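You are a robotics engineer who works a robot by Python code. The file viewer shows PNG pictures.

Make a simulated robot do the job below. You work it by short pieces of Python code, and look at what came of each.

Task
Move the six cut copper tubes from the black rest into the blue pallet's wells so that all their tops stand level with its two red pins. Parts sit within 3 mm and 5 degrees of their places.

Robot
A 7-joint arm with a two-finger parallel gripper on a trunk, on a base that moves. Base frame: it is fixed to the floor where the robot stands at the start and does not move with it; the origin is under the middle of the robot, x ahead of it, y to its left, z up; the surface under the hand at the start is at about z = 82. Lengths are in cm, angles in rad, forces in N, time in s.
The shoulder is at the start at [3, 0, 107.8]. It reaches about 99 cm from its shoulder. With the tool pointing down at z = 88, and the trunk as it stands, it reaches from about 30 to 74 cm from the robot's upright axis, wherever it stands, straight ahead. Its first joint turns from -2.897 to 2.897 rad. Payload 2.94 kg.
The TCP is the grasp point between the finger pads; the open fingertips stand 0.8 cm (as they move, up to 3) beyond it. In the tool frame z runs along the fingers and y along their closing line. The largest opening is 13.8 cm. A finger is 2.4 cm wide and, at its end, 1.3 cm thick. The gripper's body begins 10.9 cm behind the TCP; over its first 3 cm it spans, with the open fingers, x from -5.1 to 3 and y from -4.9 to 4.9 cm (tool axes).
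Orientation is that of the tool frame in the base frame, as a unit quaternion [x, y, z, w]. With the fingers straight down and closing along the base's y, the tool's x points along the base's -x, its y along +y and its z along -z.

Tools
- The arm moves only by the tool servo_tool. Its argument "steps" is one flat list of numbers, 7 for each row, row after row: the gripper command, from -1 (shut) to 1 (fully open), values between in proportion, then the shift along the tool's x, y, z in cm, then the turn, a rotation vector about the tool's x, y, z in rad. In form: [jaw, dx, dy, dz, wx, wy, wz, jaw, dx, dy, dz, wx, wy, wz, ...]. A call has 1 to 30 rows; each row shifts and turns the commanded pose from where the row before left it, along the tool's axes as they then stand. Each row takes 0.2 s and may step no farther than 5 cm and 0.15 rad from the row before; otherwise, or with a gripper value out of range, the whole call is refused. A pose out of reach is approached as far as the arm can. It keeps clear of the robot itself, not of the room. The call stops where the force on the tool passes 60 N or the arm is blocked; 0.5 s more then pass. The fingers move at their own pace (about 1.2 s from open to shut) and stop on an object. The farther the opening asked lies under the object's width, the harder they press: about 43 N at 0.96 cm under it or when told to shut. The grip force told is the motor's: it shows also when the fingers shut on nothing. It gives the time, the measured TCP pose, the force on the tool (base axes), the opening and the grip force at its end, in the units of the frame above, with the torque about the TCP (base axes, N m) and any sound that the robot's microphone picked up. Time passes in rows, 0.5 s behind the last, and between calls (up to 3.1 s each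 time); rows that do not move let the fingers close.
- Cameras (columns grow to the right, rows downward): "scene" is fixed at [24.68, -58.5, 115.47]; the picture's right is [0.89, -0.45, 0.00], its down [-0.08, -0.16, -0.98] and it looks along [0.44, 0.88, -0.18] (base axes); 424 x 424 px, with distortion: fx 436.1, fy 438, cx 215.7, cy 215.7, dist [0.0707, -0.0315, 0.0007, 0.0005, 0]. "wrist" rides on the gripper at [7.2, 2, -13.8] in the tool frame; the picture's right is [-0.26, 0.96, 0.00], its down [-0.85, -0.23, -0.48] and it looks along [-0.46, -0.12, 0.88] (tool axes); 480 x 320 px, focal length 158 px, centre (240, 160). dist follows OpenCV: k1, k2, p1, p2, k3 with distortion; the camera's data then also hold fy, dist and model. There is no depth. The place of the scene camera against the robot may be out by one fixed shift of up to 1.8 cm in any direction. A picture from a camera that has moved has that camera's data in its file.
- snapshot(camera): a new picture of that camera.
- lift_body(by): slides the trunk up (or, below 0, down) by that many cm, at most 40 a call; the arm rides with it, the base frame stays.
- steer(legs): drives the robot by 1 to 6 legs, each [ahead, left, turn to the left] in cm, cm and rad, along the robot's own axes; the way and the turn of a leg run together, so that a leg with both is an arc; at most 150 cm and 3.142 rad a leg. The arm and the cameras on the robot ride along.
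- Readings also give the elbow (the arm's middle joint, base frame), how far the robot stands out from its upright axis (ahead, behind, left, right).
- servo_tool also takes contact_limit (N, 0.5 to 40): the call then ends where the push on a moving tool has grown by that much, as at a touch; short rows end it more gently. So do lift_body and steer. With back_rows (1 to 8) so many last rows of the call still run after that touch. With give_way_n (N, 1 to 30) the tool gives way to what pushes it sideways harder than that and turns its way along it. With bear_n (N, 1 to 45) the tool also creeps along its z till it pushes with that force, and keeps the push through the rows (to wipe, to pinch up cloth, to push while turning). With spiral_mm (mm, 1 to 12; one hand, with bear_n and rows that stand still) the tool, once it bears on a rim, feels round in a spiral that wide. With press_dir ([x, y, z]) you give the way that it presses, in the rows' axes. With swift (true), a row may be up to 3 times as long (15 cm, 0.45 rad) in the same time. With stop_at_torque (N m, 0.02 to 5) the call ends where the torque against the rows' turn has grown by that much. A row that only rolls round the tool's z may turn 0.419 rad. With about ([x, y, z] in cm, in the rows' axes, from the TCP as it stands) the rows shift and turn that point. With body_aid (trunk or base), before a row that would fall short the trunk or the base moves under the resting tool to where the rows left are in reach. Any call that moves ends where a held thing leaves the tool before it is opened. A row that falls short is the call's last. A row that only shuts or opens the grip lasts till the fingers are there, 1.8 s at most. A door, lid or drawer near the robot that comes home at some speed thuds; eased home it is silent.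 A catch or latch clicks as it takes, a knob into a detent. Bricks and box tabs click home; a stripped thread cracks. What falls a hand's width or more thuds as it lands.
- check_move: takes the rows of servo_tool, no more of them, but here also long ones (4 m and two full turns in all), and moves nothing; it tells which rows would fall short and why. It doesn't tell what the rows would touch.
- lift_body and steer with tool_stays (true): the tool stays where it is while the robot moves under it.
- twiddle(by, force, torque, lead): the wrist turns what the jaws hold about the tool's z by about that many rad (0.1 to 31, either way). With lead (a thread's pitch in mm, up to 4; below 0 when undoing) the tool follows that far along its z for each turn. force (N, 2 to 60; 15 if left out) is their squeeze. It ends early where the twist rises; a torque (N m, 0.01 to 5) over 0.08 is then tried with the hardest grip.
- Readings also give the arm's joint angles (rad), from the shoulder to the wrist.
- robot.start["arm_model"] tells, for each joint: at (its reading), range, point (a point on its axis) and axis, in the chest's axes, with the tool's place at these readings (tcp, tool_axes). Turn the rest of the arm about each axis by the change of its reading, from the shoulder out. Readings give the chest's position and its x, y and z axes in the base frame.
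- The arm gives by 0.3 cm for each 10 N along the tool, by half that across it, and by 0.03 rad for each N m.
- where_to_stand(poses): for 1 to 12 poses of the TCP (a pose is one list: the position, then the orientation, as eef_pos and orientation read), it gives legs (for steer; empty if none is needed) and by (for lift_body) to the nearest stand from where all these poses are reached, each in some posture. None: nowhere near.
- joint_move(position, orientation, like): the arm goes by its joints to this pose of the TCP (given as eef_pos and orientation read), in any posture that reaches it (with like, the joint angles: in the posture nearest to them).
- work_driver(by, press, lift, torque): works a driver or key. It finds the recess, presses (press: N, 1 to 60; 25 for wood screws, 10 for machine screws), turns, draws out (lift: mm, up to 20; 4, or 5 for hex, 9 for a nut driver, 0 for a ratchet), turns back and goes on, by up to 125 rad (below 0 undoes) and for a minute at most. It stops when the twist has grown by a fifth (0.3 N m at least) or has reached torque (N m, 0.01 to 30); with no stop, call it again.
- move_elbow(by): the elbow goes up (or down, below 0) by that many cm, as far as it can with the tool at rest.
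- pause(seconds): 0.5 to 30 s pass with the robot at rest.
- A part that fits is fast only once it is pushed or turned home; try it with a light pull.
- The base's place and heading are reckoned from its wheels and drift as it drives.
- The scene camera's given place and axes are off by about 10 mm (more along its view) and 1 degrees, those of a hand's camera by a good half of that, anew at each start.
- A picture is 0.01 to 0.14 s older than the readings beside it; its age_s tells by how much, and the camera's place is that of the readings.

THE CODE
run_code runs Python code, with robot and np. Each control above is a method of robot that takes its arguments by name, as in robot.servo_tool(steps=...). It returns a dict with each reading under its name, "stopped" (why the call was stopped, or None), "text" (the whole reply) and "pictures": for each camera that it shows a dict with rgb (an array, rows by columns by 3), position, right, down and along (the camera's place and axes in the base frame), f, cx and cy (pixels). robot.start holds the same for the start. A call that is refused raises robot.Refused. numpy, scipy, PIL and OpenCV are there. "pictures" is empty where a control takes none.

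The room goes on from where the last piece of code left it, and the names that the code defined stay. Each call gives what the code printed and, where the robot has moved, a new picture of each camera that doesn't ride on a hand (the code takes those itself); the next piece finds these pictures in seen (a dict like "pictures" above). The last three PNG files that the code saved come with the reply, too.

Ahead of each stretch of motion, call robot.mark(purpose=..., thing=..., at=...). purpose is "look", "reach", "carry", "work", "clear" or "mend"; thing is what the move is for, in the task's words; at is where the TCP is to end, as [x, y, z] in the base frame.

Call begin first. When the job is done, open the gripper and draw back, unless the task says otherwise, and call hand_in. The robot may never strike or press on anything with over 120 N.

Request:
begin()

```text
The code runs in /workdir/runs/start0.
time_s: 0.0
eef_pos: [40.23, 22.4, 119.53]
orientation: [-0.001, 1.0, 0.0, -0.001]
force: [0.8, 0.3, 0.0]
moment: [-0.02, -0.01, -0.02]
gripper_width: 13.81
gripper_force: 0.1
joint angles: [-0.009, 0.169, 0.628, 1.419, -0.099, 1.585, 0.63]
elbow: [11.61, 2.15, 142.68]
trunk travel left (down, up): [-29.8, 15.5]
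robot x, y, heading: [0.11, 0.29, -0.001]
stands out: [45.3, 28.3, 31.7, 28.3]
chest position: [-0.02, 0.09, 107.8]
chest axes: [[1.0, 0.0, 0.0], [0.0, 1.0, 0.0], [0.0, 0.0, 1.0]]
at 0 s; pictures: scene
```

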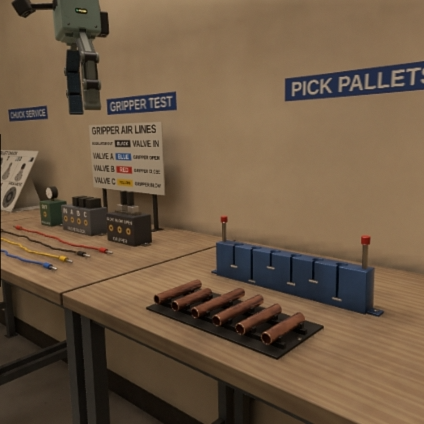

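```python
from PIL import Image
import cv2, json
print({k:v for k,v in robot.start.items() if k not in('pictures','text')})
s=robot.snapshot(camera='scene')
w=robot.snapshot(camera='wrist')
S0=s['pictures']['scene'];W0=w['pictures']['wrist']
print({k:v for k,v in S0.items() if k!='rgb'})
print({k:v for k,v in W0.items() if k!='rgb'})
Image.fromarray(S0['rgb']).crop((130,195,400,375)).resize((1350,900),Image.BICUBIC).save('s0.png')
Image.fromarray(W0['rgb']).resize((1440,960),Image.BICUBIC).save('w0.png')
```

```text
{'stopped': None, 'time_s': 0.0, 'eef_pos': [40.23, 22.4, 119.53], 'orientation': [-0.001, 1.0, 0.0, -0.001], 'force': [0.8, 0.3, 0.0], 'moment': [-0.02, -0.01, -0.02], 'gripper_width': 13.81, 'gripper_force': 0.1, 'joint angles': [-0.009, 0.169, 0.628, 1.419, -0.099, 1.585, 0.63], 'elbow': [11.61, 2.15, 142.68], 'trunk travel left (down, up)': [-29.8, 15.5], 'robot x, y, heading': [0.11, 0.29, -0.001], 'stands out': [45.3, 28.3, 31.7, 28.3], 'chest position': [-0.02, 0.09, 107.8], 'chest axes': [[1.0, 0.0, 0.0], [0.0, 1.0, 0.0], [0.0, 0.0, 1.0]], 'arm_model': {'at': [-0.00855, 0.16842, 0.62902, 1.41983, -0.09879, 1.58424, 0.62954], 'range': [[-2.86234, 2.86234], [-1.46608, 2.05949], [-2.56563, 2.56563], [0.03491, 2.56563], [-2.86234, 2.86234], [-2.00713, 2.00713], [-3.00197, 3.00197]], 'point': [[3.0, 0.0, -14.0], [3.0, 0.0, 0.0], [4.81, 0.02, 10.65], [11.75, 2.09, 35.03], [20.96, 8.38, 38.59], [40.2, 22.38, 38.93], [40.2, 22.39, 31.93]], 'axis': [[0.0, 0.0, -1.0], [-0.0085, 1.0, 0.0], [0.1677, 0.0014, 0.9858], [-0.5868, 0.8037, 0.0987], [0.8084, 0.5885, 0.0142], [-0.5886, 0.8084, 0.0], [0.0006, 0.0004, -1.0]], 'slides': [False, False, False, False, False, False, False], 'tcp': [40.22, 22.4, 11.73], 'tool_axes': [[-1.0, 0.0002, -0.0006], [0.0002, 1.0, 0.0004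], [0.0006, 0.0004, -1.0]]}}
{'position': array([ 24.68, -58.5 , 115.47]), 'right': array([ 0.8919, -0.4522,  0.    ]), 'down': array([-0.0819, -0.1616, -0.9835]), 'along': array([ 0.4447,  0.8772, -0.1812]), 'f': 436.1, 'cx': 215.7, 'cy': 215.7, 'fy': 438.0, 'dist': array([ 0.0707, -0.0315,  0.0007,  0.0005,  0.    ]), 'model': 'radial', 'age_s': 0.127}
{'position': array([ 32.87,  24.45, 133.39]), 'right': array([2.627e-01, 9.649e-01, 3.000e-04]), 'down': array([ 0.8482, -0.2311,  0.4765]), 'along': array([ 0.4599, -0.125 , -0.8792]), 'f': 158.3, 'cx': 240.0, 'cy': 160.0, 'age_s': 0.034}
at 0 s; pictures: s0.png, w0.png
```

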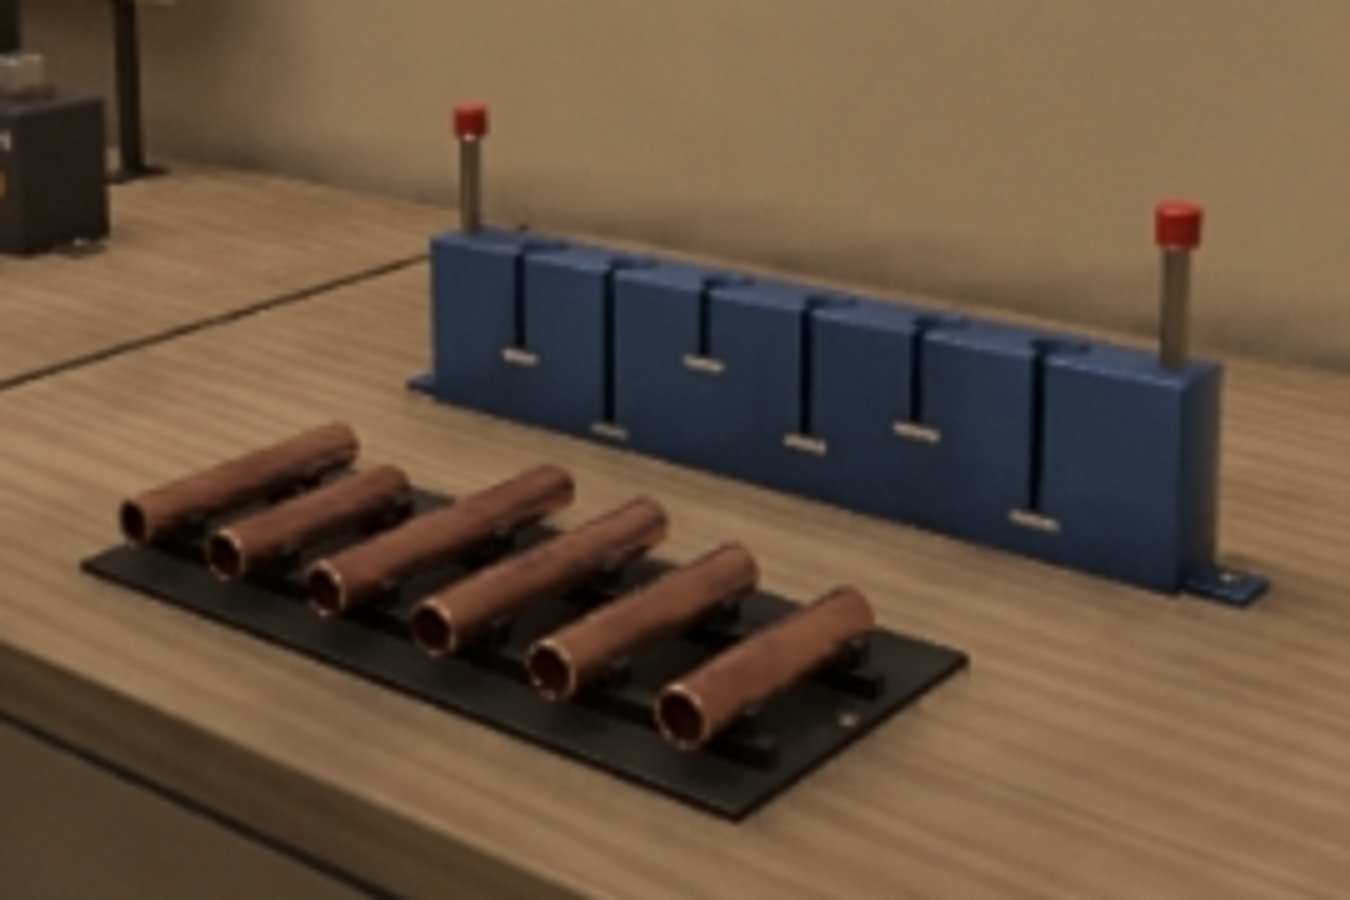

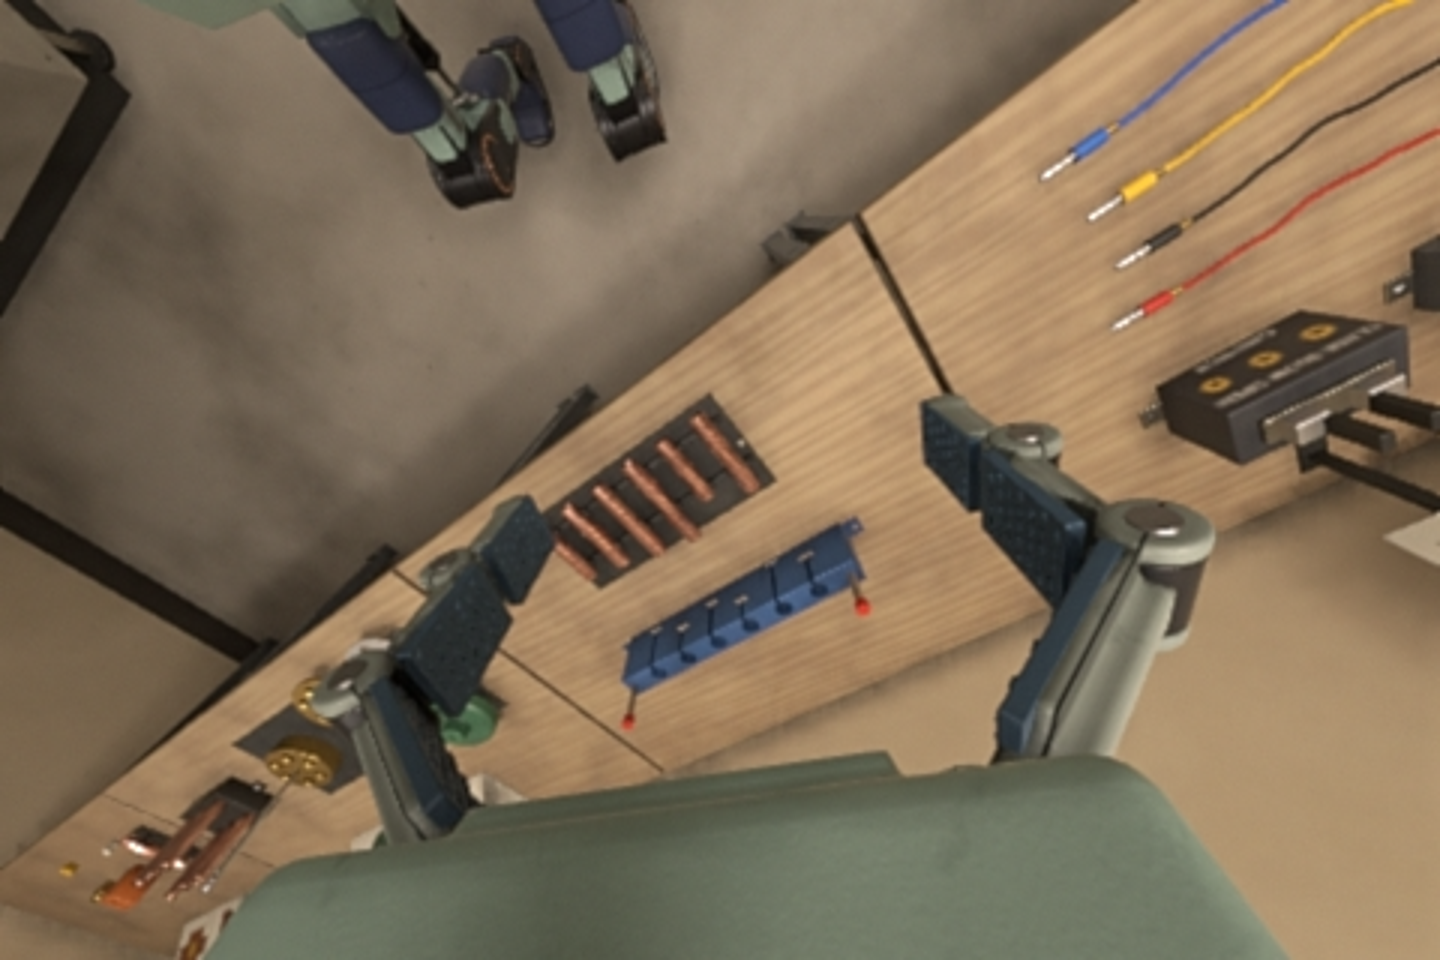

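```python
from scipy.spatial.transform import Rotation as Rot
from scipy.optimize import least_squares
def avg(cam,n=8):
    ims=[];
    for i in range(n):
        r=robot.snapshot(camera=cam);p=r['pictures'][cam];ims.append(p['rgb'].astype(float))
    p=dict(p);p['rgb']=np.mean(ims,0);p['eef']=np.array(r.get('eef_pos',[0,0,0]));p['q']=np.array(r.get('orientation',[0,0,0,1]))
    p['sd']=np.std(ims,0).mean()
    return p
def show(p,box,k,name,gamma=1.0,pts=None,grid=True,lines=None):
    x0,y0,x1,y1=box
    im=np.clip(p['rgb'],0,255).astype(np.float32)
    im=255*(im/255)**gamma
    M=np.array([[k,0,(-x0+0.5)*k-0.5],[0,k,(-y0+0.5)*k-0.5]],float)
    o=cv2.warpAffine(im,M,(int((x1-x0)*k),int((y1-y0)*k)),flags=cv2.INTER_CUBIC)
    o=np.ascontiguousarray(np.clip(o,0,255).astype(np.uint8))
    T=lambda u:(int(round(((u[0]-x0+.5)*k-.5)*16)),int(round(((u[1]-y0+.5)*k-.5)*16)))
    if grid:
        st=10 if k>4 else 20
        for x in range((x0//st+1)*st,x1,st):
            X=int((x-x0+.5)*k);cv2.line(o,(X,0),(X,8),(255,255,0),1);cv2.putText(o,str(x),(X-12,20),0,.4,(255,255,0),1)
        for y in range((y0//st+1)*st,y1,st):
            Y=int((y-y0+.5)*k);cv2.line(o,(0,Y),(8,Y),(255,255,0),1);cv2.putText(o,str(y),(10,Y+4),0,.4,(255,255,0),1)
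    if pts is not None:
        for u in pts: cv2.circle(o,T(u),32,(0,255,0),-1,cv2.LINE_AA,4)
    if lines is not None:
        for L in lines:
            for a,b in zip(L[:-1],L[1:]): cv2.line(o,T(a),T(b),(0,255,0),1,cv2.LINE_AA,4)
    Image.fromarray(o).save(name)
S0=avg('scene',12);W0=avg('wrist',12)
print(S0['sd'],W0['sd'],s.keys(),w['text'])
show(S0,(205,205,325,305),12,'a.png',0.7)
show(S0,(280,225,400,325),12,'b.png',0.7)
show(S0,(140,270,330,365),8,'c.png',0.7)
```

```text
0.7160327748710837 3.430744672855154 dict_keys(['stopped', 'text', 'taken', 'pictures']) taken
at 0 s; pictures: a.png, b.png, c.png
```

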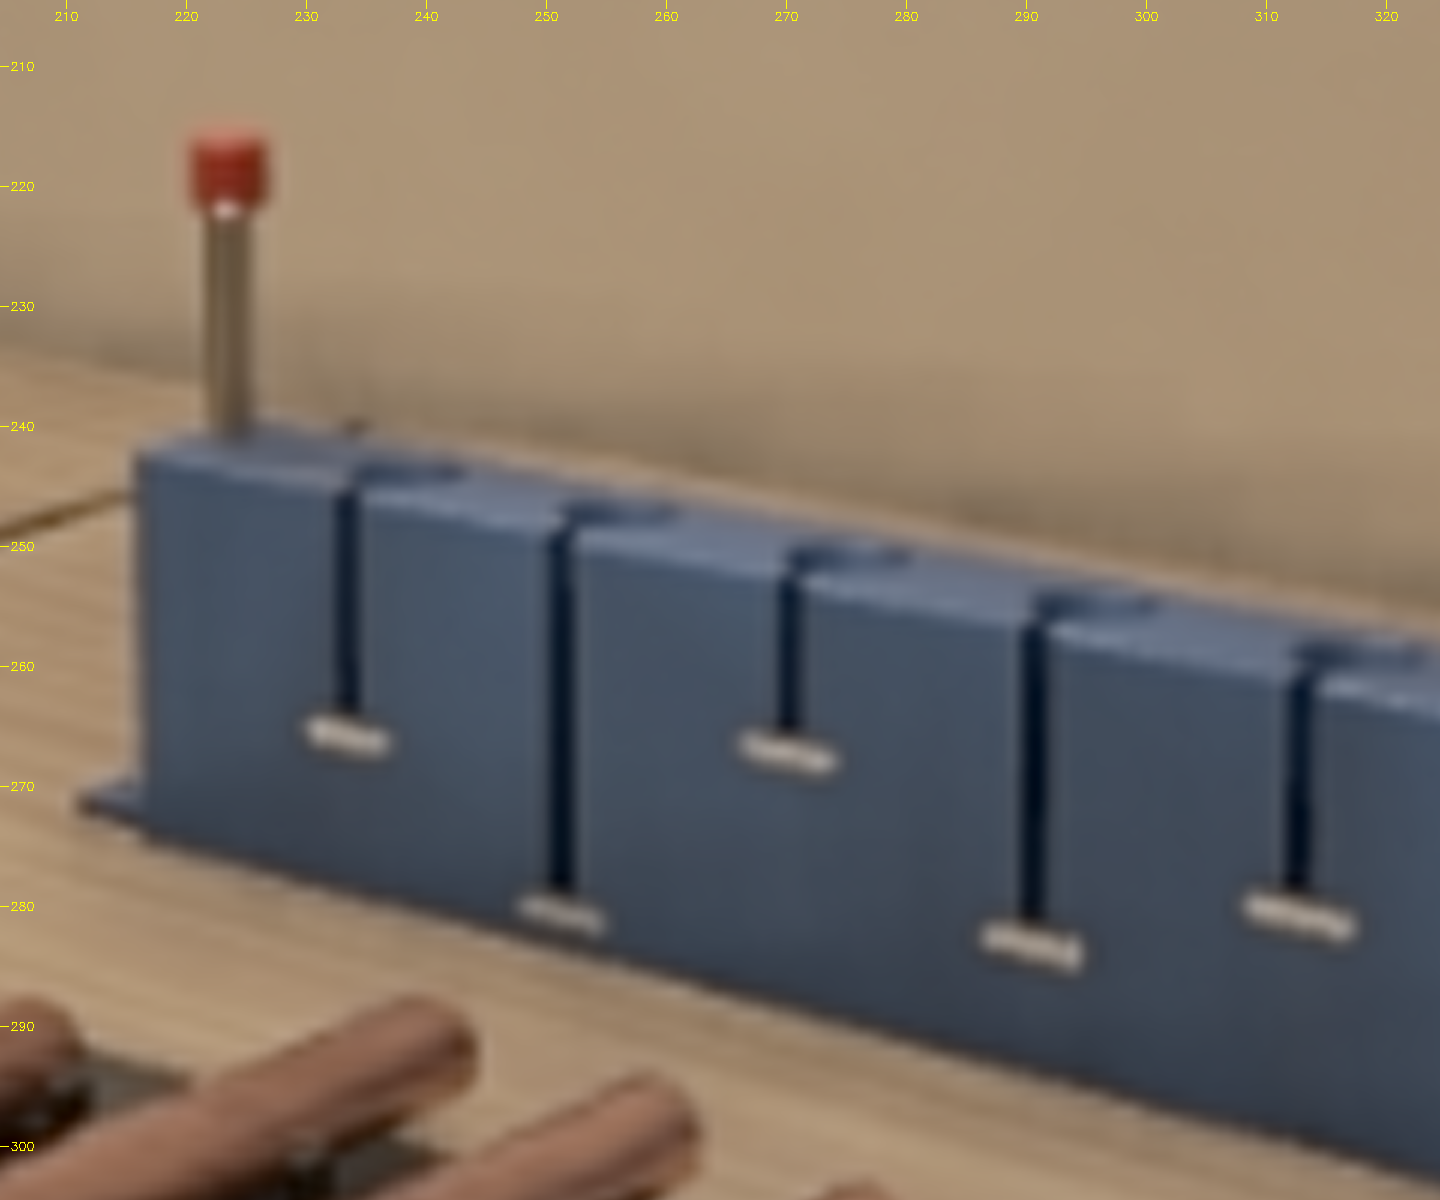

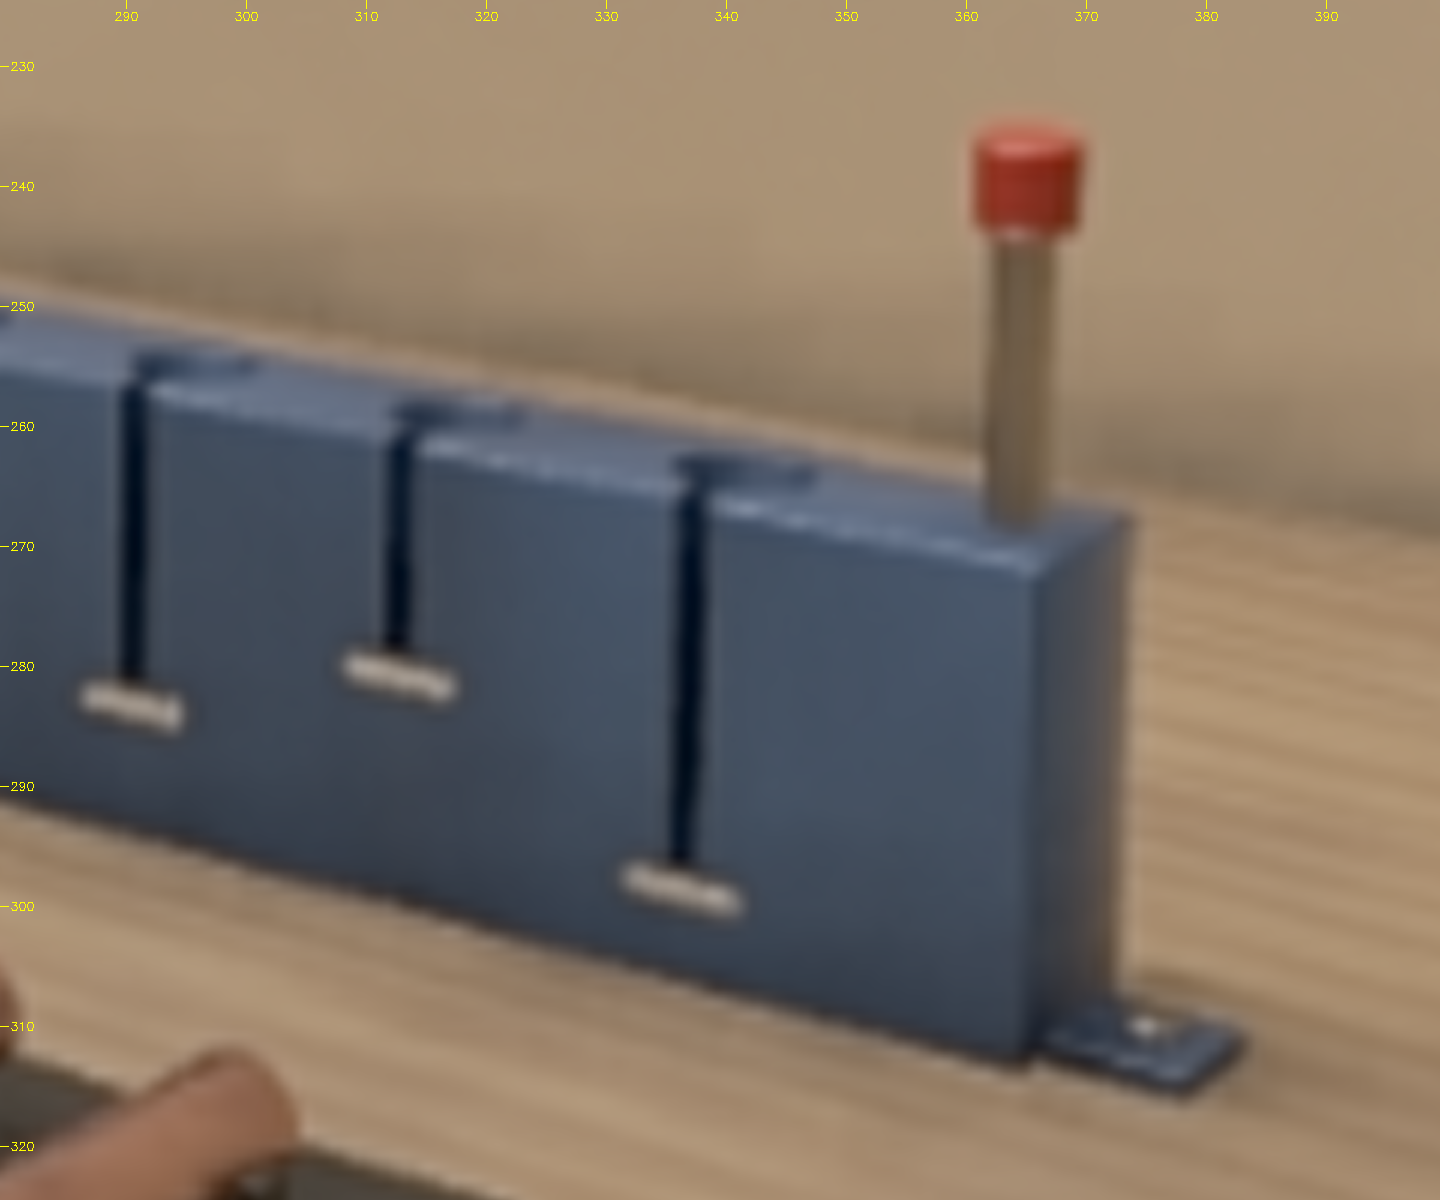

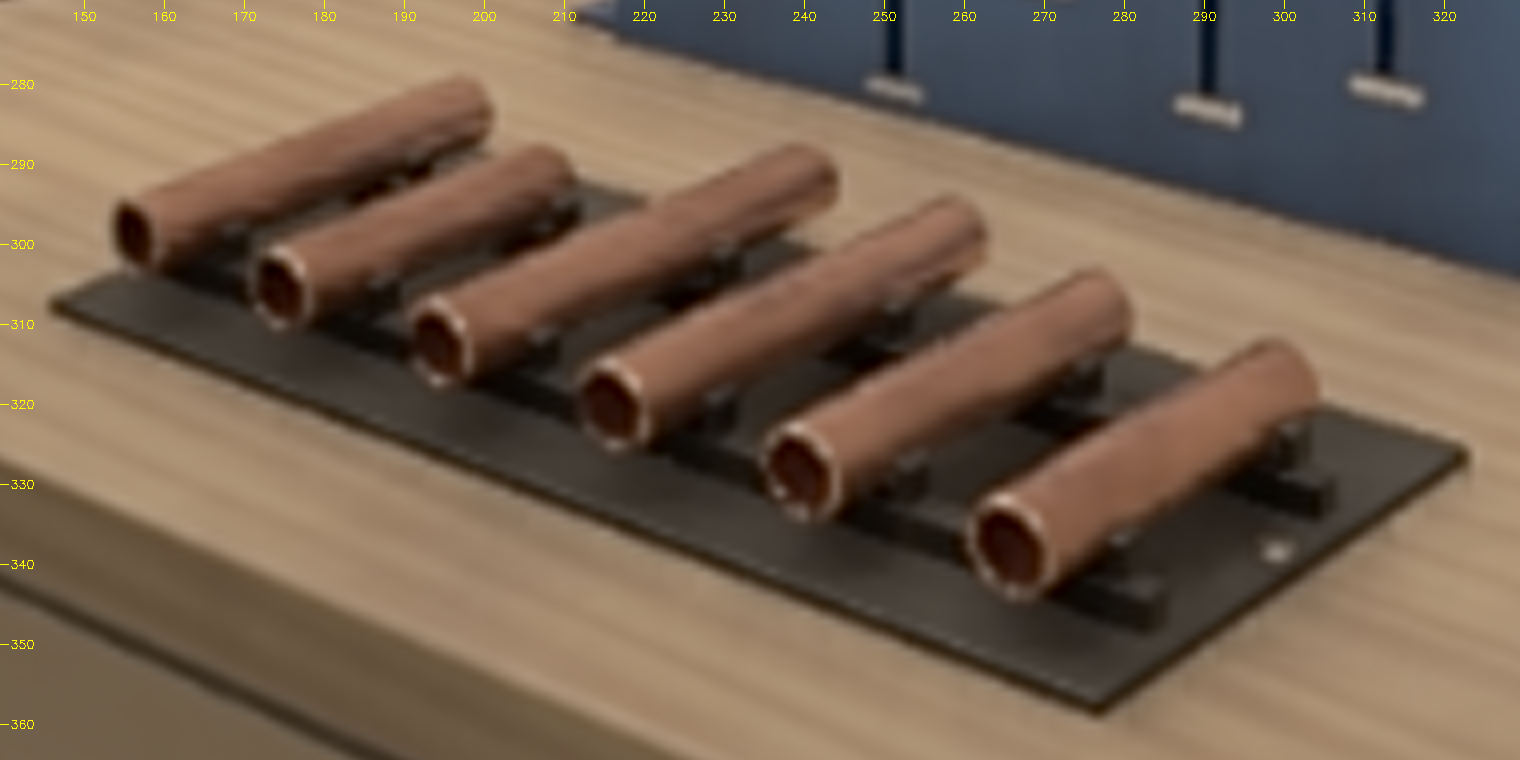

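```python
show(W0,(170,120,300,250),10,'a.png',0.8)
show(S0,(0,0,140,130),9,'b.png',0.6)
```

```text
at 0 s; pictures: a.png, b.png
```

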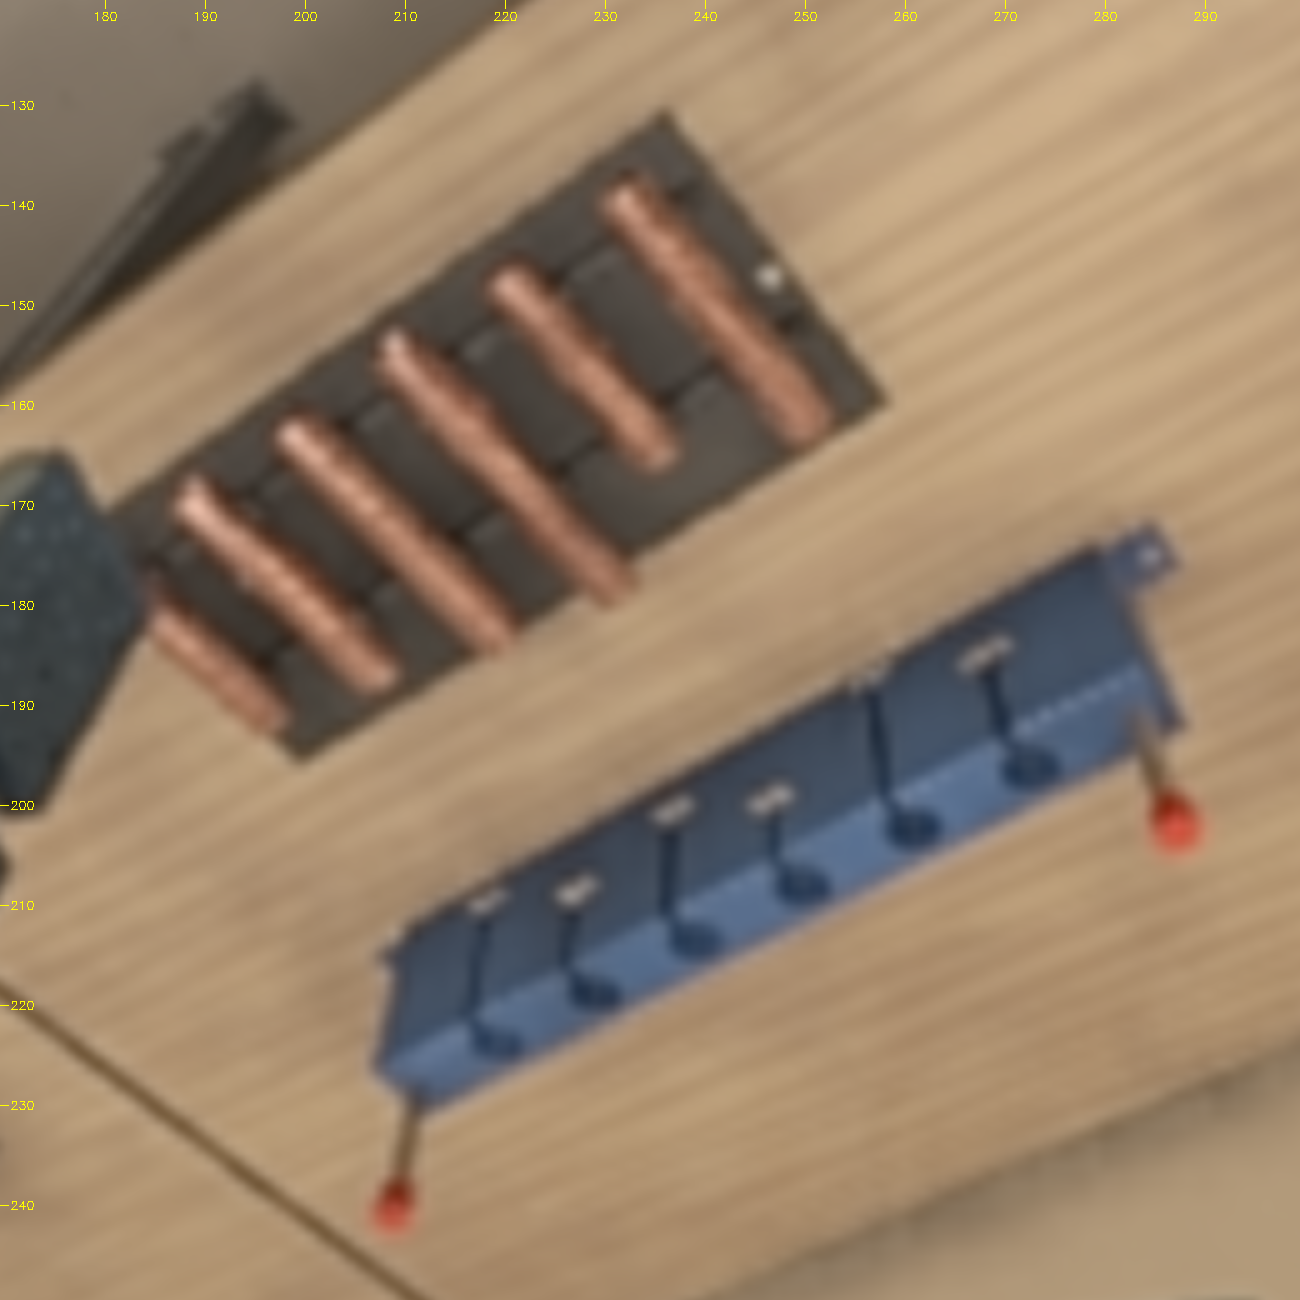

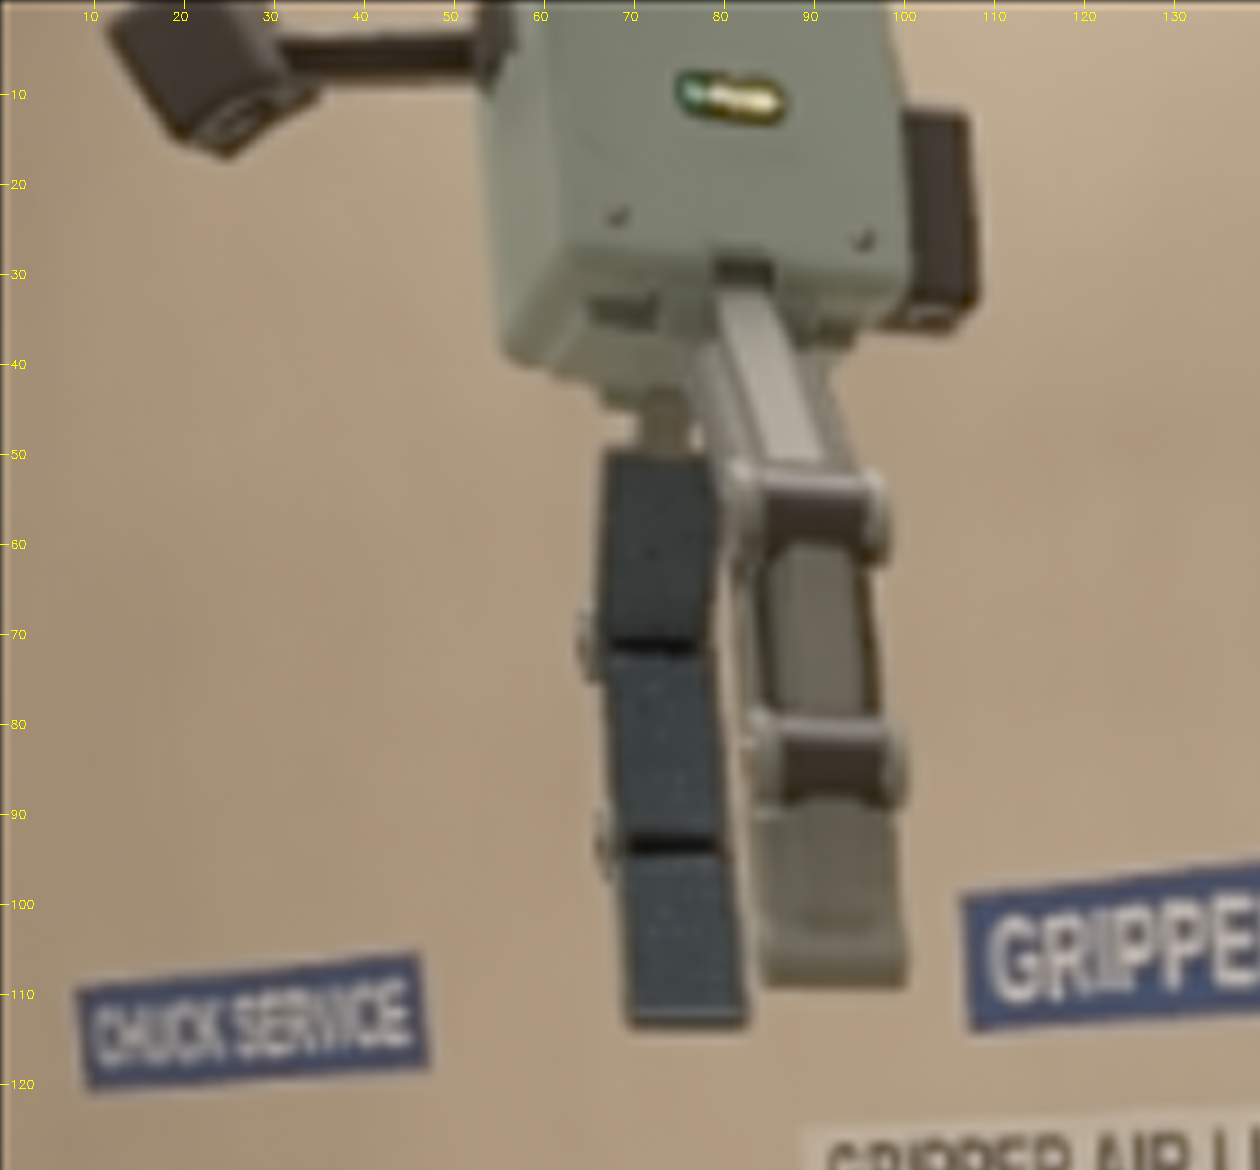

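```python
def camR(p): 
    M=np.array([p['right'],p['down'],p['along']]).T
    U,_,V=np.linalg.svd(M);return U@V
def proj(p,X,R=None,C=None):
    R=camR(p) if R is None else R; C=p['position'] if C is None else C
    Y=(np.asarray(X,float)-C)@R
    x=Y[...,0]/Y[...,2];y=Y[...,1]/Y[...,2]
    if 'dist' in p:
        k1,k2,p1,p2,k3=p['dist'];r2=x*x+y*y;g=1+k1*r2+k2*r2**2+k3*r2**3
        x,y=x*g+2*p1*x*y+p2*(r2+2*x*x),y*g+p1*(r2+2*y*y)+2*p2*x*y
    return np.stack([p['f']*x+p['cx'],p.get('fy',p['f'])*y+p['cy']],-1)
def ray(p,u,R=None):
    R=camR(p) if R is None else R
    K=np.array([[p['f'],0,p['cx']],[0,p.get('fy',p['f']),p['cy']],[0,0,1]])
    x=cv2.undistortPoints(np.array([[u]],float),K,p.get('dist',np.zeros(5)))[0,0]
    d=R@np.array([x[0],x[1],1]);return d/np.linalg.norm(d)
def tri(L):
    A=0;b=0
    for C,d in L:
        M=np.eye(3)-np.outer(d,d);A=A+M;b=b+M@C
    X=np.linalg.solve(A,b);return X,[np.linalg.norm(np.cross(X-C,d)) for C,d in L]
def onz(p,u,z,R=None,C=None):
    C=p['position'] if C is None else C
    d=ray(p,u,R);return C+d*(z-C[2])/d[2]
np.set_printoptions(precision=2,suppress=True,linewidth=160)
OS={'pin0':(223.4,215.9),'pin1':(365.2,236.0),
'w0':(238.3,243.7),'w1':(256.2,247.2),'w2':(275.3,250.9),'w3':(295.8,254.9),'w4':(317.8,259.1),'w5':(341.6,263.7),
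'm0':(233.5,265.9),'m1':(251.3,280.6),'m2':(270.1,267.2),'m3':(290.5,283.3),'m4':(312.7,280.8),'m5':(336.4,298.6),
'rc0':(145.5,307.3),'rc2':(276.8,358.0),'rc3':(323.2,326.0),'rs1':(299.1,338.3),
'pt0':(215.7,242.3),'pt1':(365.7,271.5),'pt2':(374,267.3),'pb0':(216.3,274.3),'pb1':(364.8,313.8),'ps1':(375.2,310),
'n0':(156.3,298.8),'n1':(174.6,305.4),'n2':(194.4,312.2),'n3':(216,320),'n4':(239.5,328.2),'n5':(265.6,337.8)}
OW={'pin0':(287.1,202.6),'pin1':(208.7,240.9),
'w0':(272.5,196.1),'w1':(260.8,202.3),'w2':(249.7,208.1),'w3':(239.0,213.6),'w4':(228.9,218.8),'w5':(219.2,223.8),
'm0':(268,184.9),'m1':(256.4,187.3),'m2':(246.5,199.4),'m3':(236.7,200.5),'m4':(227,208.6),'m5':(218.2,209.7),
'rc0':(236,130.2),'rc1':(258.5,159.8),'rc3':(199.5,195.9),'rs0':(246.4,147.1),
'pt0':(284.8,186.1),'pt1':(206.5,226.5),'pt2':(211.3,231.4),'pb0':(279.2,173.5),'ps0':(284.5,174.9),
'n0':(231.6,138.0),'n1':(219.9,146.8),'n2':(208.6,153.3),'n3':(198.3,162.3),'n4':(188.2,168.6),
'f0':(250.8,163),'f1':(235.8,165.8),'f2':(231.5,179),'f3':(219.7,184),'f4':(207.8,188),'f5':(197,192.3)}
P={}
for k in OS:
    if k in OW:
        X,e=tri([(S0['position'],ray(S0,OS[k])),(W0['position'],ray(W0,OW[k]))]);P[k]=X;print(k,X,np.array(e))
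for i in range(6):
    f=onz(W0,OW['f%d'%i],84.3)
    n=onz(W0,OW['n%d'%i],84.3) if i<5 else 2*n-pn
    if i==3: pn=n
    print(i,n,f,np.linalg.norm(f-n),np.degrees(np.arctan2(*(f-n)[[1,0]])))
print(proj(S0,[[40.23-1.2,22.4+6.9,118.73],[40.23+1.2,22.4+6.9,118.73],[40.23-1.2,22.4-6.9,118.73],[40.23+1.2,22.4-6.9,118.73]]))
```

```text
pin0 [70.8  29.25 96.84] [0.45 0.45]
pin1 [83.15 -1.47 96.66] [1.05 1.05]
w0 [72.59 25.47 90.87] [0.52 0.52]
w1 [74.47 20.89 90.84] [0.58 0.58]
w2 [76.32 16.32 90.81] [0.66 0.66]
w3 [78.14 11.7  90.79] [0.74 0.74]
w4 [79.94  7.11 90.78] [0.82 0.82]
w5 [81.74  2.5  90.78] [0.89 0.89]
m0 [71.09 24.9  86.07] [0.46 0.46]
m1 [72.98 20.27 83.7 ] [0.5 0.5]
m2 [74.64 15.65 87.69] [0.62 0.62]
m3 [76.56 11.15 85.19] [0.73 0.73]
m4 [78.38  6.54 86.78] [0.81 0.81]
m5 [80.24  1.82 84.45] [0.82 0.82]
rc0 [48.47 18.87 82.82] [0.27 0.27]
rc3 [72.21 -3.84 82.91] [0.86 0.86]
pt0 [69.37 30.28 90.61] [0.37 0.37]
pt1 [82.1  -3.07 90.72] [0.99 0.99]
pt2 [85.16 -2.11 90.85] [0.93 0.93]
pb0 [69.35 30.07 82.89] [0.42 0.42]
n0 [50.01 16.99 84.87] [0.3 0.3]
n1 [51.92 12.33 84.89] [0.26 0.26]
n2 [53.53  7.71 84.85] [0.55 0.55]
n3 [55.62  3.06 84.92] [0.34 0.34]
n4 [57.31 -1.56 84.9 ] [0.53 0.53]
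0 [49.9  16.97 84.3 ] [60.73 20.87 84.3 ] 11.509141427098022 19.78765490963481
1 [51.88 12.26 84.3 ] [60.44 15.39 84.3 ] 9.1198468691862 20.081169225581785
2 [53.17  7.72 84.3 ] [65.57 12.24 84.3 ] 13.203168628937053 20.017648951069496
3 [55.55  2.93 84.3 ] [66.62  7.19 84.3 ] 11.864144982742632 21.065616246609224
4 [57.03 -1.62 84.3 ] [67.23  2.09 84.3 ] 10.85852826540988 19.989293024704697
5 [58.51 -6.17 84.3 ] [68.12 -2.81 84.3 ] 10.184097518827905 19.28959421431252
[[ 72.69 116.58]
 [ 85.88 116.91]
 [ 87.18 113.64]
 [102.34 114.06]]
at 0 s; pictures: none, as the robot has not moved
```

```python
show(S0,(225,295,330,365),14,'a.png',0.5)
show(S0,(140,272,245,342),14,'b.png',0.5)
def Rtool(yaw,pitch):
    # pitch 0: straight down; + : fingers swing toward the wall
    R0=np.diag([-1.,1,-1])
    return Rot.from_euler('z',yaw).as_matrix()@Rot.from_euler('y',-pitch).as_matrix()@R0
rad=np.radians
print(Rtool(rad(20),rad(70)))
def pose(p,R): return list(map(float,p))+list(map(float,Rot.from_matrix(R).as_quat()))
for a in (15,20,25):
    ps=[pose(x,Rtool(rad(20),rad(-a))) for x in ([59.5,20.4,86],[65,12,86],[66.5,-3.4,86],[66.5,-3.4,95])]+[pose(x,Rtool(rad(20),rad(90-a))) for x in ([71,25,95],[80,2,95],[71,25,104],[80,2,104])]
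    r=robot.where_to_stand(poses=ps);print(a,r['text'])
# bench edge and wall
for u in [(170,158.5),(218,120),(287,72),(130,190)]: print('edge',onz(W0,u,82.3))
for u in [(240,250),(300,224),(222,258)]: print('wall',onz(W0,u,82.3))
```

```text
[[-0.32 -0.34  0.88]
 [-0.12  0.94  0.32]
 [-0.94  0.   -0.34]]
15 legs: [[15.0, 0.0, 0.0]]
by: 0.0
20 legs: [[22.5, 0.0, 0.0]]
by: 0.0
25 legs: [[22.5, 0.0, 0.0]]
by: 0.0
edge [52.27 -7.31 82.3 ]
edge [43.55 14.19 82.3 ]
edge [35.83 37.4  82.3 ]
edge [ 61.23 -29.89  82.3 ]
wall [112.01   2.92  82.3 ]
wall [100.04  35.42  82.3 ]
wall [116.4   -8.59  82.3 ]
at 0 s; pictures: scene, a.png, b.png
```

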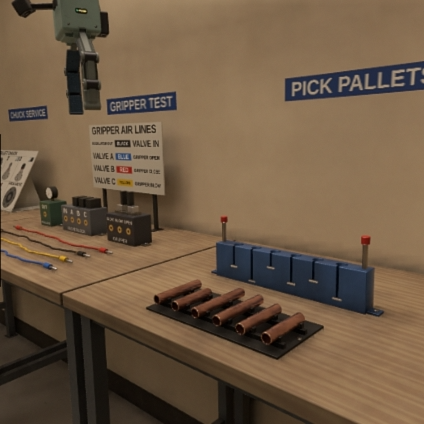

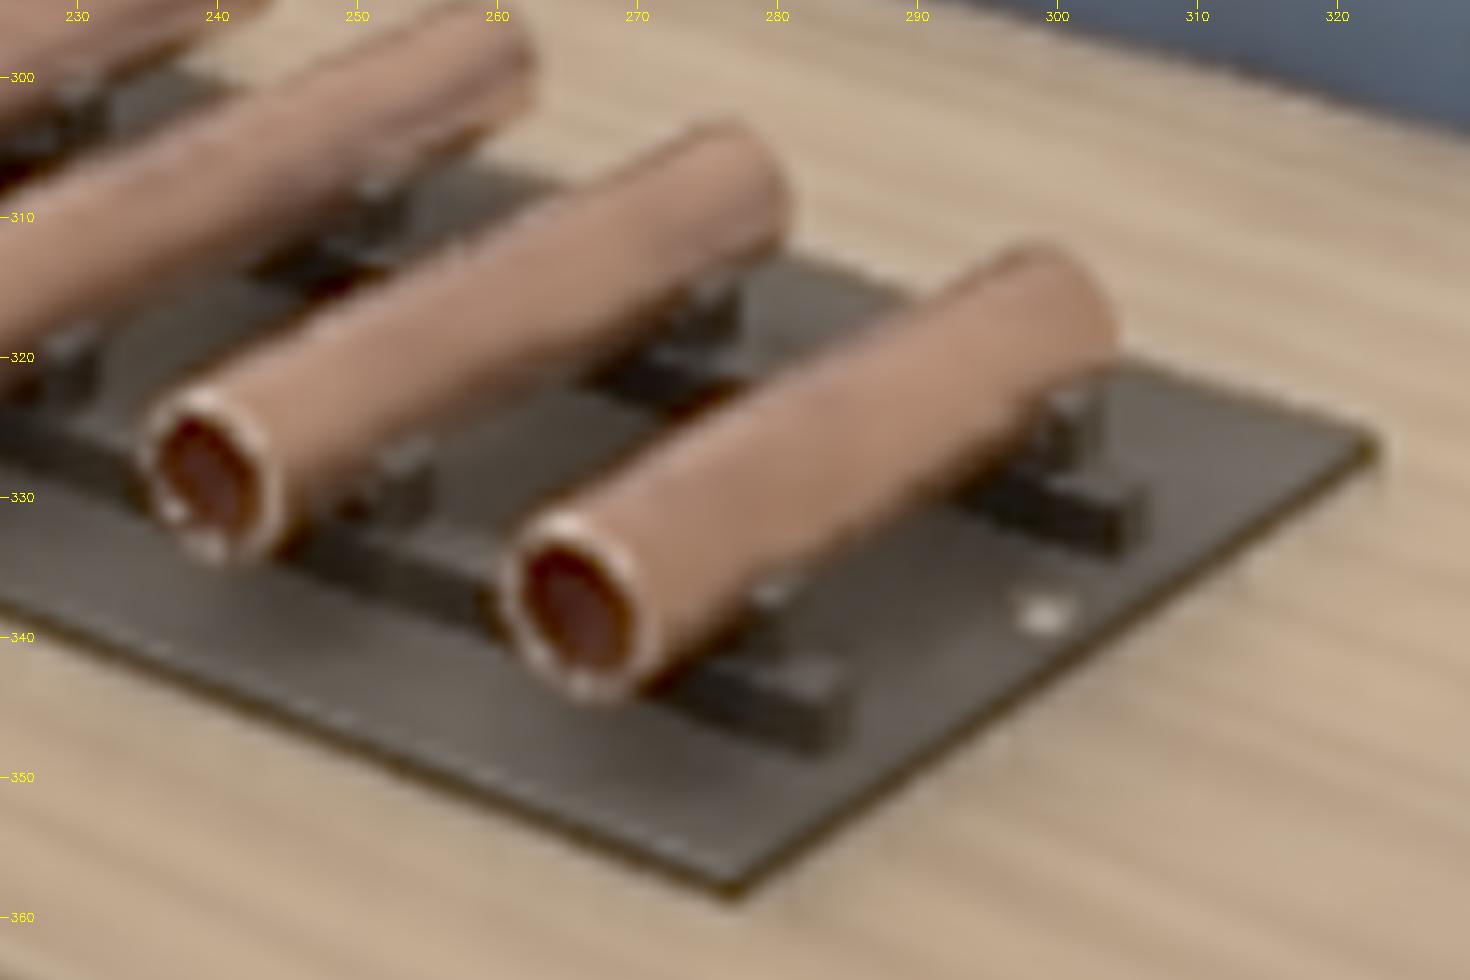

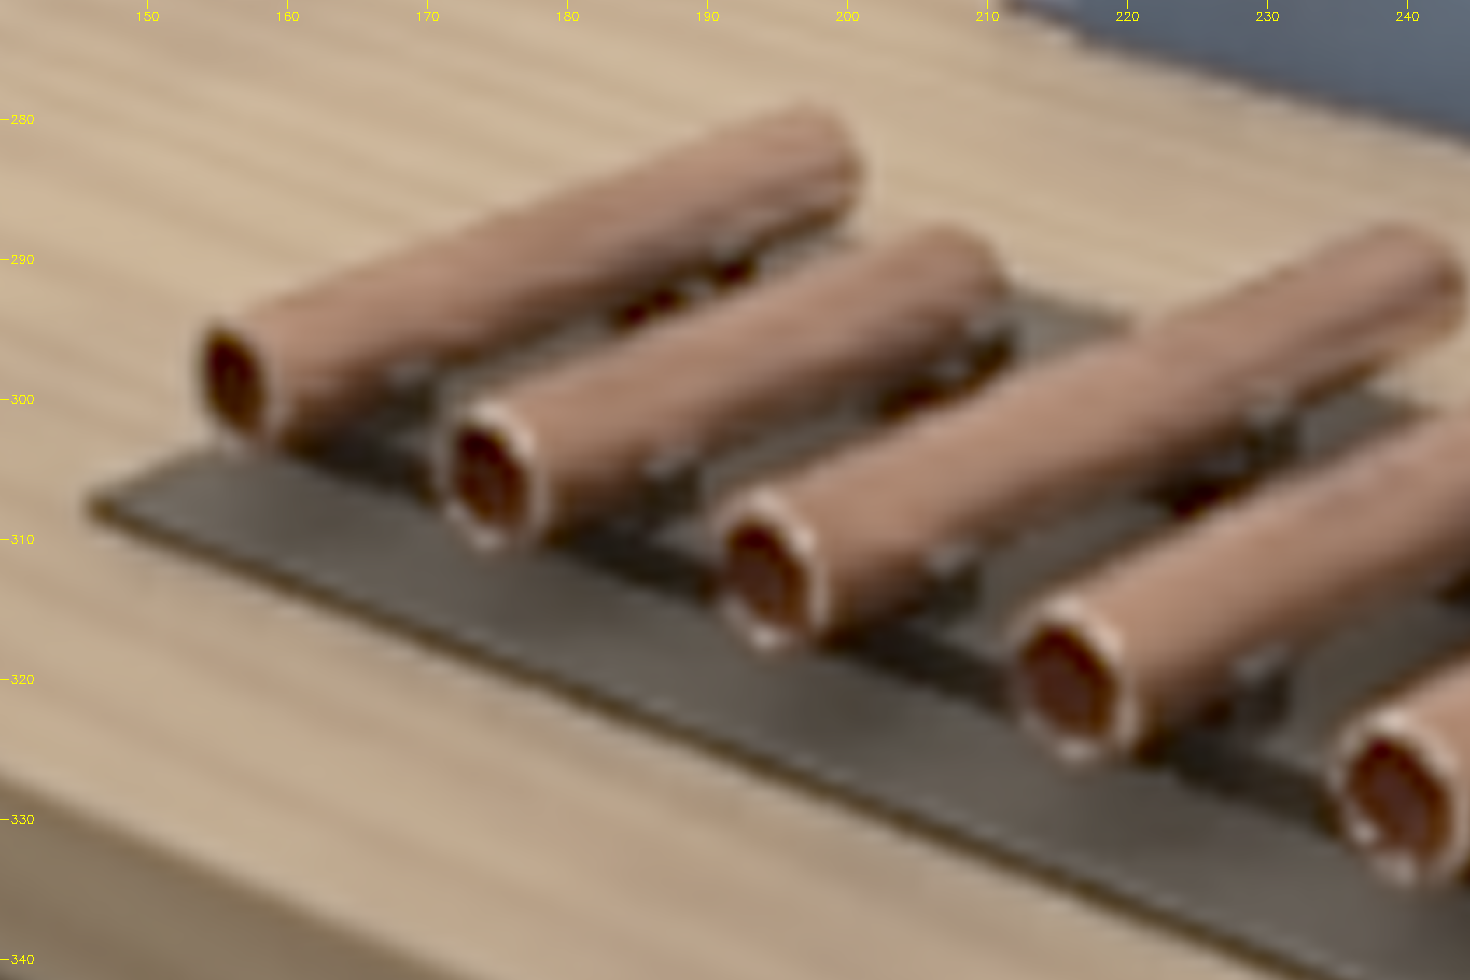

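```python
W0['eef']=np.array(robot.start['eef_pos']);W0['q']=np.array(robot.start['orientation'])
Rt0=Rot.from_quat(W0['q']).as_matrix()
print('cam in tool',Rt0.T@(W0['position']-W0['eef']),(Rt0.T@camR(W0)).T.round(4).tolist())
G0=dict(px=77,py=14,pyaw=rad(21),zt=82.3,H=8,pitch=5,pinv=16.7,pinh=6,hw=1.6,hl=18,rx=58.5,ry=7.5,ryaw=rad(21),rw=6.2,rl=15,rh=.3,tz=2.2,tr=.95,
        ra=-2.5,rb=3,ch=1.9,cv=1.15,rail=1.2)
for i in range(6): G0['d%d'%i]=5;G0['n%d'%i]=-5;G0['L%d'%i]=11;G0['tv%d'%i]=0
for c in 'sw':
    for k in ('x','y','z','a','b','c'): G0[c+'_'+k]=0.
PRI={'rh':(.3,.05),'zt':(82,.4),'cv':(1.15,.15),'rail':(1.2,.3)}
for i in range(6): PRI['tv%d'%i]=(0,.05)
for k in 'xyz': PRI['s_'+k]=(0,1.2);PRI['w_'+k]=(0,.35)
for k in 'abc': PRI['s_'+k]=(0,.012);PRI['w_'+k]=(0,.007)
def fr(g,w,u,v,z):
    c,s=np.cos(g[w+'yaw']),np.sin(g[w+'yaw'])
    u,v,z=np.broadcast_arrays(u,v,z)
    return np.stack([g[w+'x']+c*u-s*v,g[w+'y']+s*u+c*v,g['zt']+z],-1)
def tv(g,i): return (2.5-i)*g['pitch']+g['tv%d'%i]
def pts(g):
    p={}
    for j,sg in enumerate((1,-1)):
        p['pin%d'%j]=fr(g,'p',0,sg*g['pinv'],g['H']+g['pinh'])
        p['pt%d'%j]=fr(g,'p',-g['hw'],sg*g['hl'],g['H']);p['pb%d'%j]=fr(g,'p',-g['hw'],sg*g['hl'],0)
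    p['pt2']=fr(g,'p',g['hw'],-g['hl'],g['H']);p['pt3']=fr(g,'p',g['hw'],g['hl'],g['H'])
    for j,(a,b) in enumerate([(-1,1),(1,1),(-1,-1),(1,-1)]): p['rc%d'%j]=fr(g,'r',a*g['rw'],b*g['rl'],g['rh'])
    for i in range(6):
        v=(2.5-i)*g['pitch']
        p['w%d'%i]=fr(g,'p',0,v,g['H']);p['m%d'%i]=fr(g,'p',-g['hw'],v,g['H']-g['d%d'%i])
        p['n%d'%i]=fr(g,'r',g['n%d'%i],tv(g,i),g['tz']);p['f%d'%i]=fr(g,'r',g['n%d'%i]+g['L%d'%i],tv(g,i),g['tz'])
        p['ca%d'%i]=fr(g,'r',g['ra'],v-g['cv'],g['ch']);p['cb%d'%i]=fr(g,'r',g['rb'],v-g['cv'],g['ch'])
    return p
def cam(g,p):
    c='s' if 'dist' in p else 'w';R=camR(p)
    return R@Rot.from_rotvec([g[c+'_a'],g[c+'_b'],g[c+'_c']]).as_matrix(),p['position']+R@np.array([g[c+'_x'],g[c+'_y'],g[c+'_z']])
OS.update({'ca0':(168.8,298),'ca1':(187.4,304.4),'ca2':(207.5,311.3),'ca3':(229.3,319),'ca4':(253.3,327.5),'ca5':(279.7,336.8),
 'cb0':(191.7,288.9),'cb1':(210.2,294.7),'cb2':(230,300.9),'cb3':(251.7,307.7),'cb4':(275.3,315.2),'cb5':(301.2,323.3)})
SX=[201.3,211.5,244.2,262.8,281.0,304.4];SY=[278.8,287.5,287.5,294.2,303.0,311.7]
th=np.linspace(0,2*np.pi,72)
FT=[([1.2,6.9,.8],(69.2,113.2)),([-1.2,6.9,.8],(82.8,113.4)),([1.2,-6.9,.8],(84.3,109.3)),([-1.2,-6.9,.8],(99.8,109.5))]
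def res0(g):
    p=pts(g);r=[]
    for im,O,sd in ((S0,OS,.3),(W0,OW,.3)):
        R,C=cam(g,im);ks=[k for k in O if k in p]
        r+=list(((proj(im,[p[k] for k in ks],R,C)-np.array([O[k] for k in ks]))/sd).ravel())
    R,C=cam(g,S0)
    for i in range(6):
        u=proj(S0,fr(g,'r',g['n%d'%i]+g['L%d'%i],tv(g,i)+g['tr']*np.cos(th),g['tz']+g['tr']*np.sin(th)),R,C)
        r+=[(u[:,0].max()-SX[i])/.25,(u[:,1].min()-SY[i])/.25]
    for X,u in FT: r+=list((proj(S0,W0['eef']+Rt0@X,R,C)-u)/.7)
    r+=[(g[k]-m)/s for k,(m,s) in PRI.items()]
    return np.array(r)
def fit(res,g0,keys=None,loss='soft_l1'):
    keys=list(g0) if keys is None else keys
    f=lambda x:res({**g0,**dict(zip(keys,x))})
    o=least_squares(f,[g0[k] for k in keys],loss=loss,x_scale='jac')
    sd=np.sqrt(np.diag(np.linalg.pinv(o.jac.T@o.jac)))
    return {**g0,**dict(zip(keys,o.x))},dict(zip(keys,sd)),o
G,SD,o=fit(res0,G0)
print(np.sqrt(np.mean(o.fun**2)));print('  '.join('%s=%.3f(%.3f)'%(k,G[k],SD[k]) for k in G))
R,C=cam(G,W0)
for u in [(170,158.5),(218,120),(287,72),(130,190)]:
    X=onz(W0,u,G['zt'],R,C);print('edge',X,X[0]*np.cos(G['pyaw'])+X[1]*np.sin(G['pyaw']))
```

```text
cam in tool [  7.38   2.06 -13.85] [[-0.2646, 0.9643, -0.0008], [-0.8468, -0.2328, -0.4782], [-0.4614, -0.1259, 0.8782]]
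0.696732433704679
px=77.098(0.435)  py=13.746(0.544)  pyaw=0.364(0.006)  zt=82.109(0.340)  H=7.809(0.090)  pitch=4.978(0.048)  pinv=16.717(0.168)  pinh=5.926(0.078)  hw=1.756(0.051)  hl=17.844(0.176)  rx=59.874(0.294)  ry=7.094(0.497)  ryaw=0.365(0.006)  rw=6.896(0.086)  rl=14.902(0.145)  rh=0.309(0.045)  tz=2.400(0.059)  tr=0.712(0.044)  ra=-4.141(0.143)  rb=1.988(0.157)  ch=2.161(0.092)  cv=1.181(0.113)  rail=1.200(0.300)  d0=4.752(0.088)  n0=-6.200(0.112)  L0=11.473(0.154)  tv0=0.013(0.043)  d1=7.119(0.104)  n1=-6.158(0.110)  L1=9.063(0.137)  tv1=-0.007(0.040)  d2=3.134(0.075)  n2=-6.202(0.115)  L2=12.982(0.176)  tv2=-0.009(0.039)  d3=5.558(0.087)  n3=-6.134(0.113)  L3=12.124(0.168)  tv3=-0.008(0.039)  d4=3.943(0.076)  n4=-6.154(0.110)  L4=10.705(0.166)  tv4=0.025(0.041)  d5=6.304(0.091)  n5=-6.182(0.127)  L5=9.998(0.166)  tv5=-0.000(0.039)  s_x=-0.386(0.465)  s_y=0.633(0.240)  s_z=0.628(0.784)  s_a=-0.005(0.002)  s_b=0.003(0.006)  s_c=0.025(0.002)  w_x=-0.060(0.350)  w_y=-0.172(0.238)  w_z=-0.479(0.271)  w_a=-0.001(0.004)  w_b=-0.006(0.007)  w_c=-0.004(0.005)
edge [52.15 -8.1  82.11] 45.85157302803209
edge [43.26 13.74 82.11] 45.316629635307834
edge [35.42 37.18 82.11] 46.335192287282574
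edge [ 61.35 -31.18  82.11] 46.231522486756546
at 0 s; pictures: none, as the robot has not moved
```

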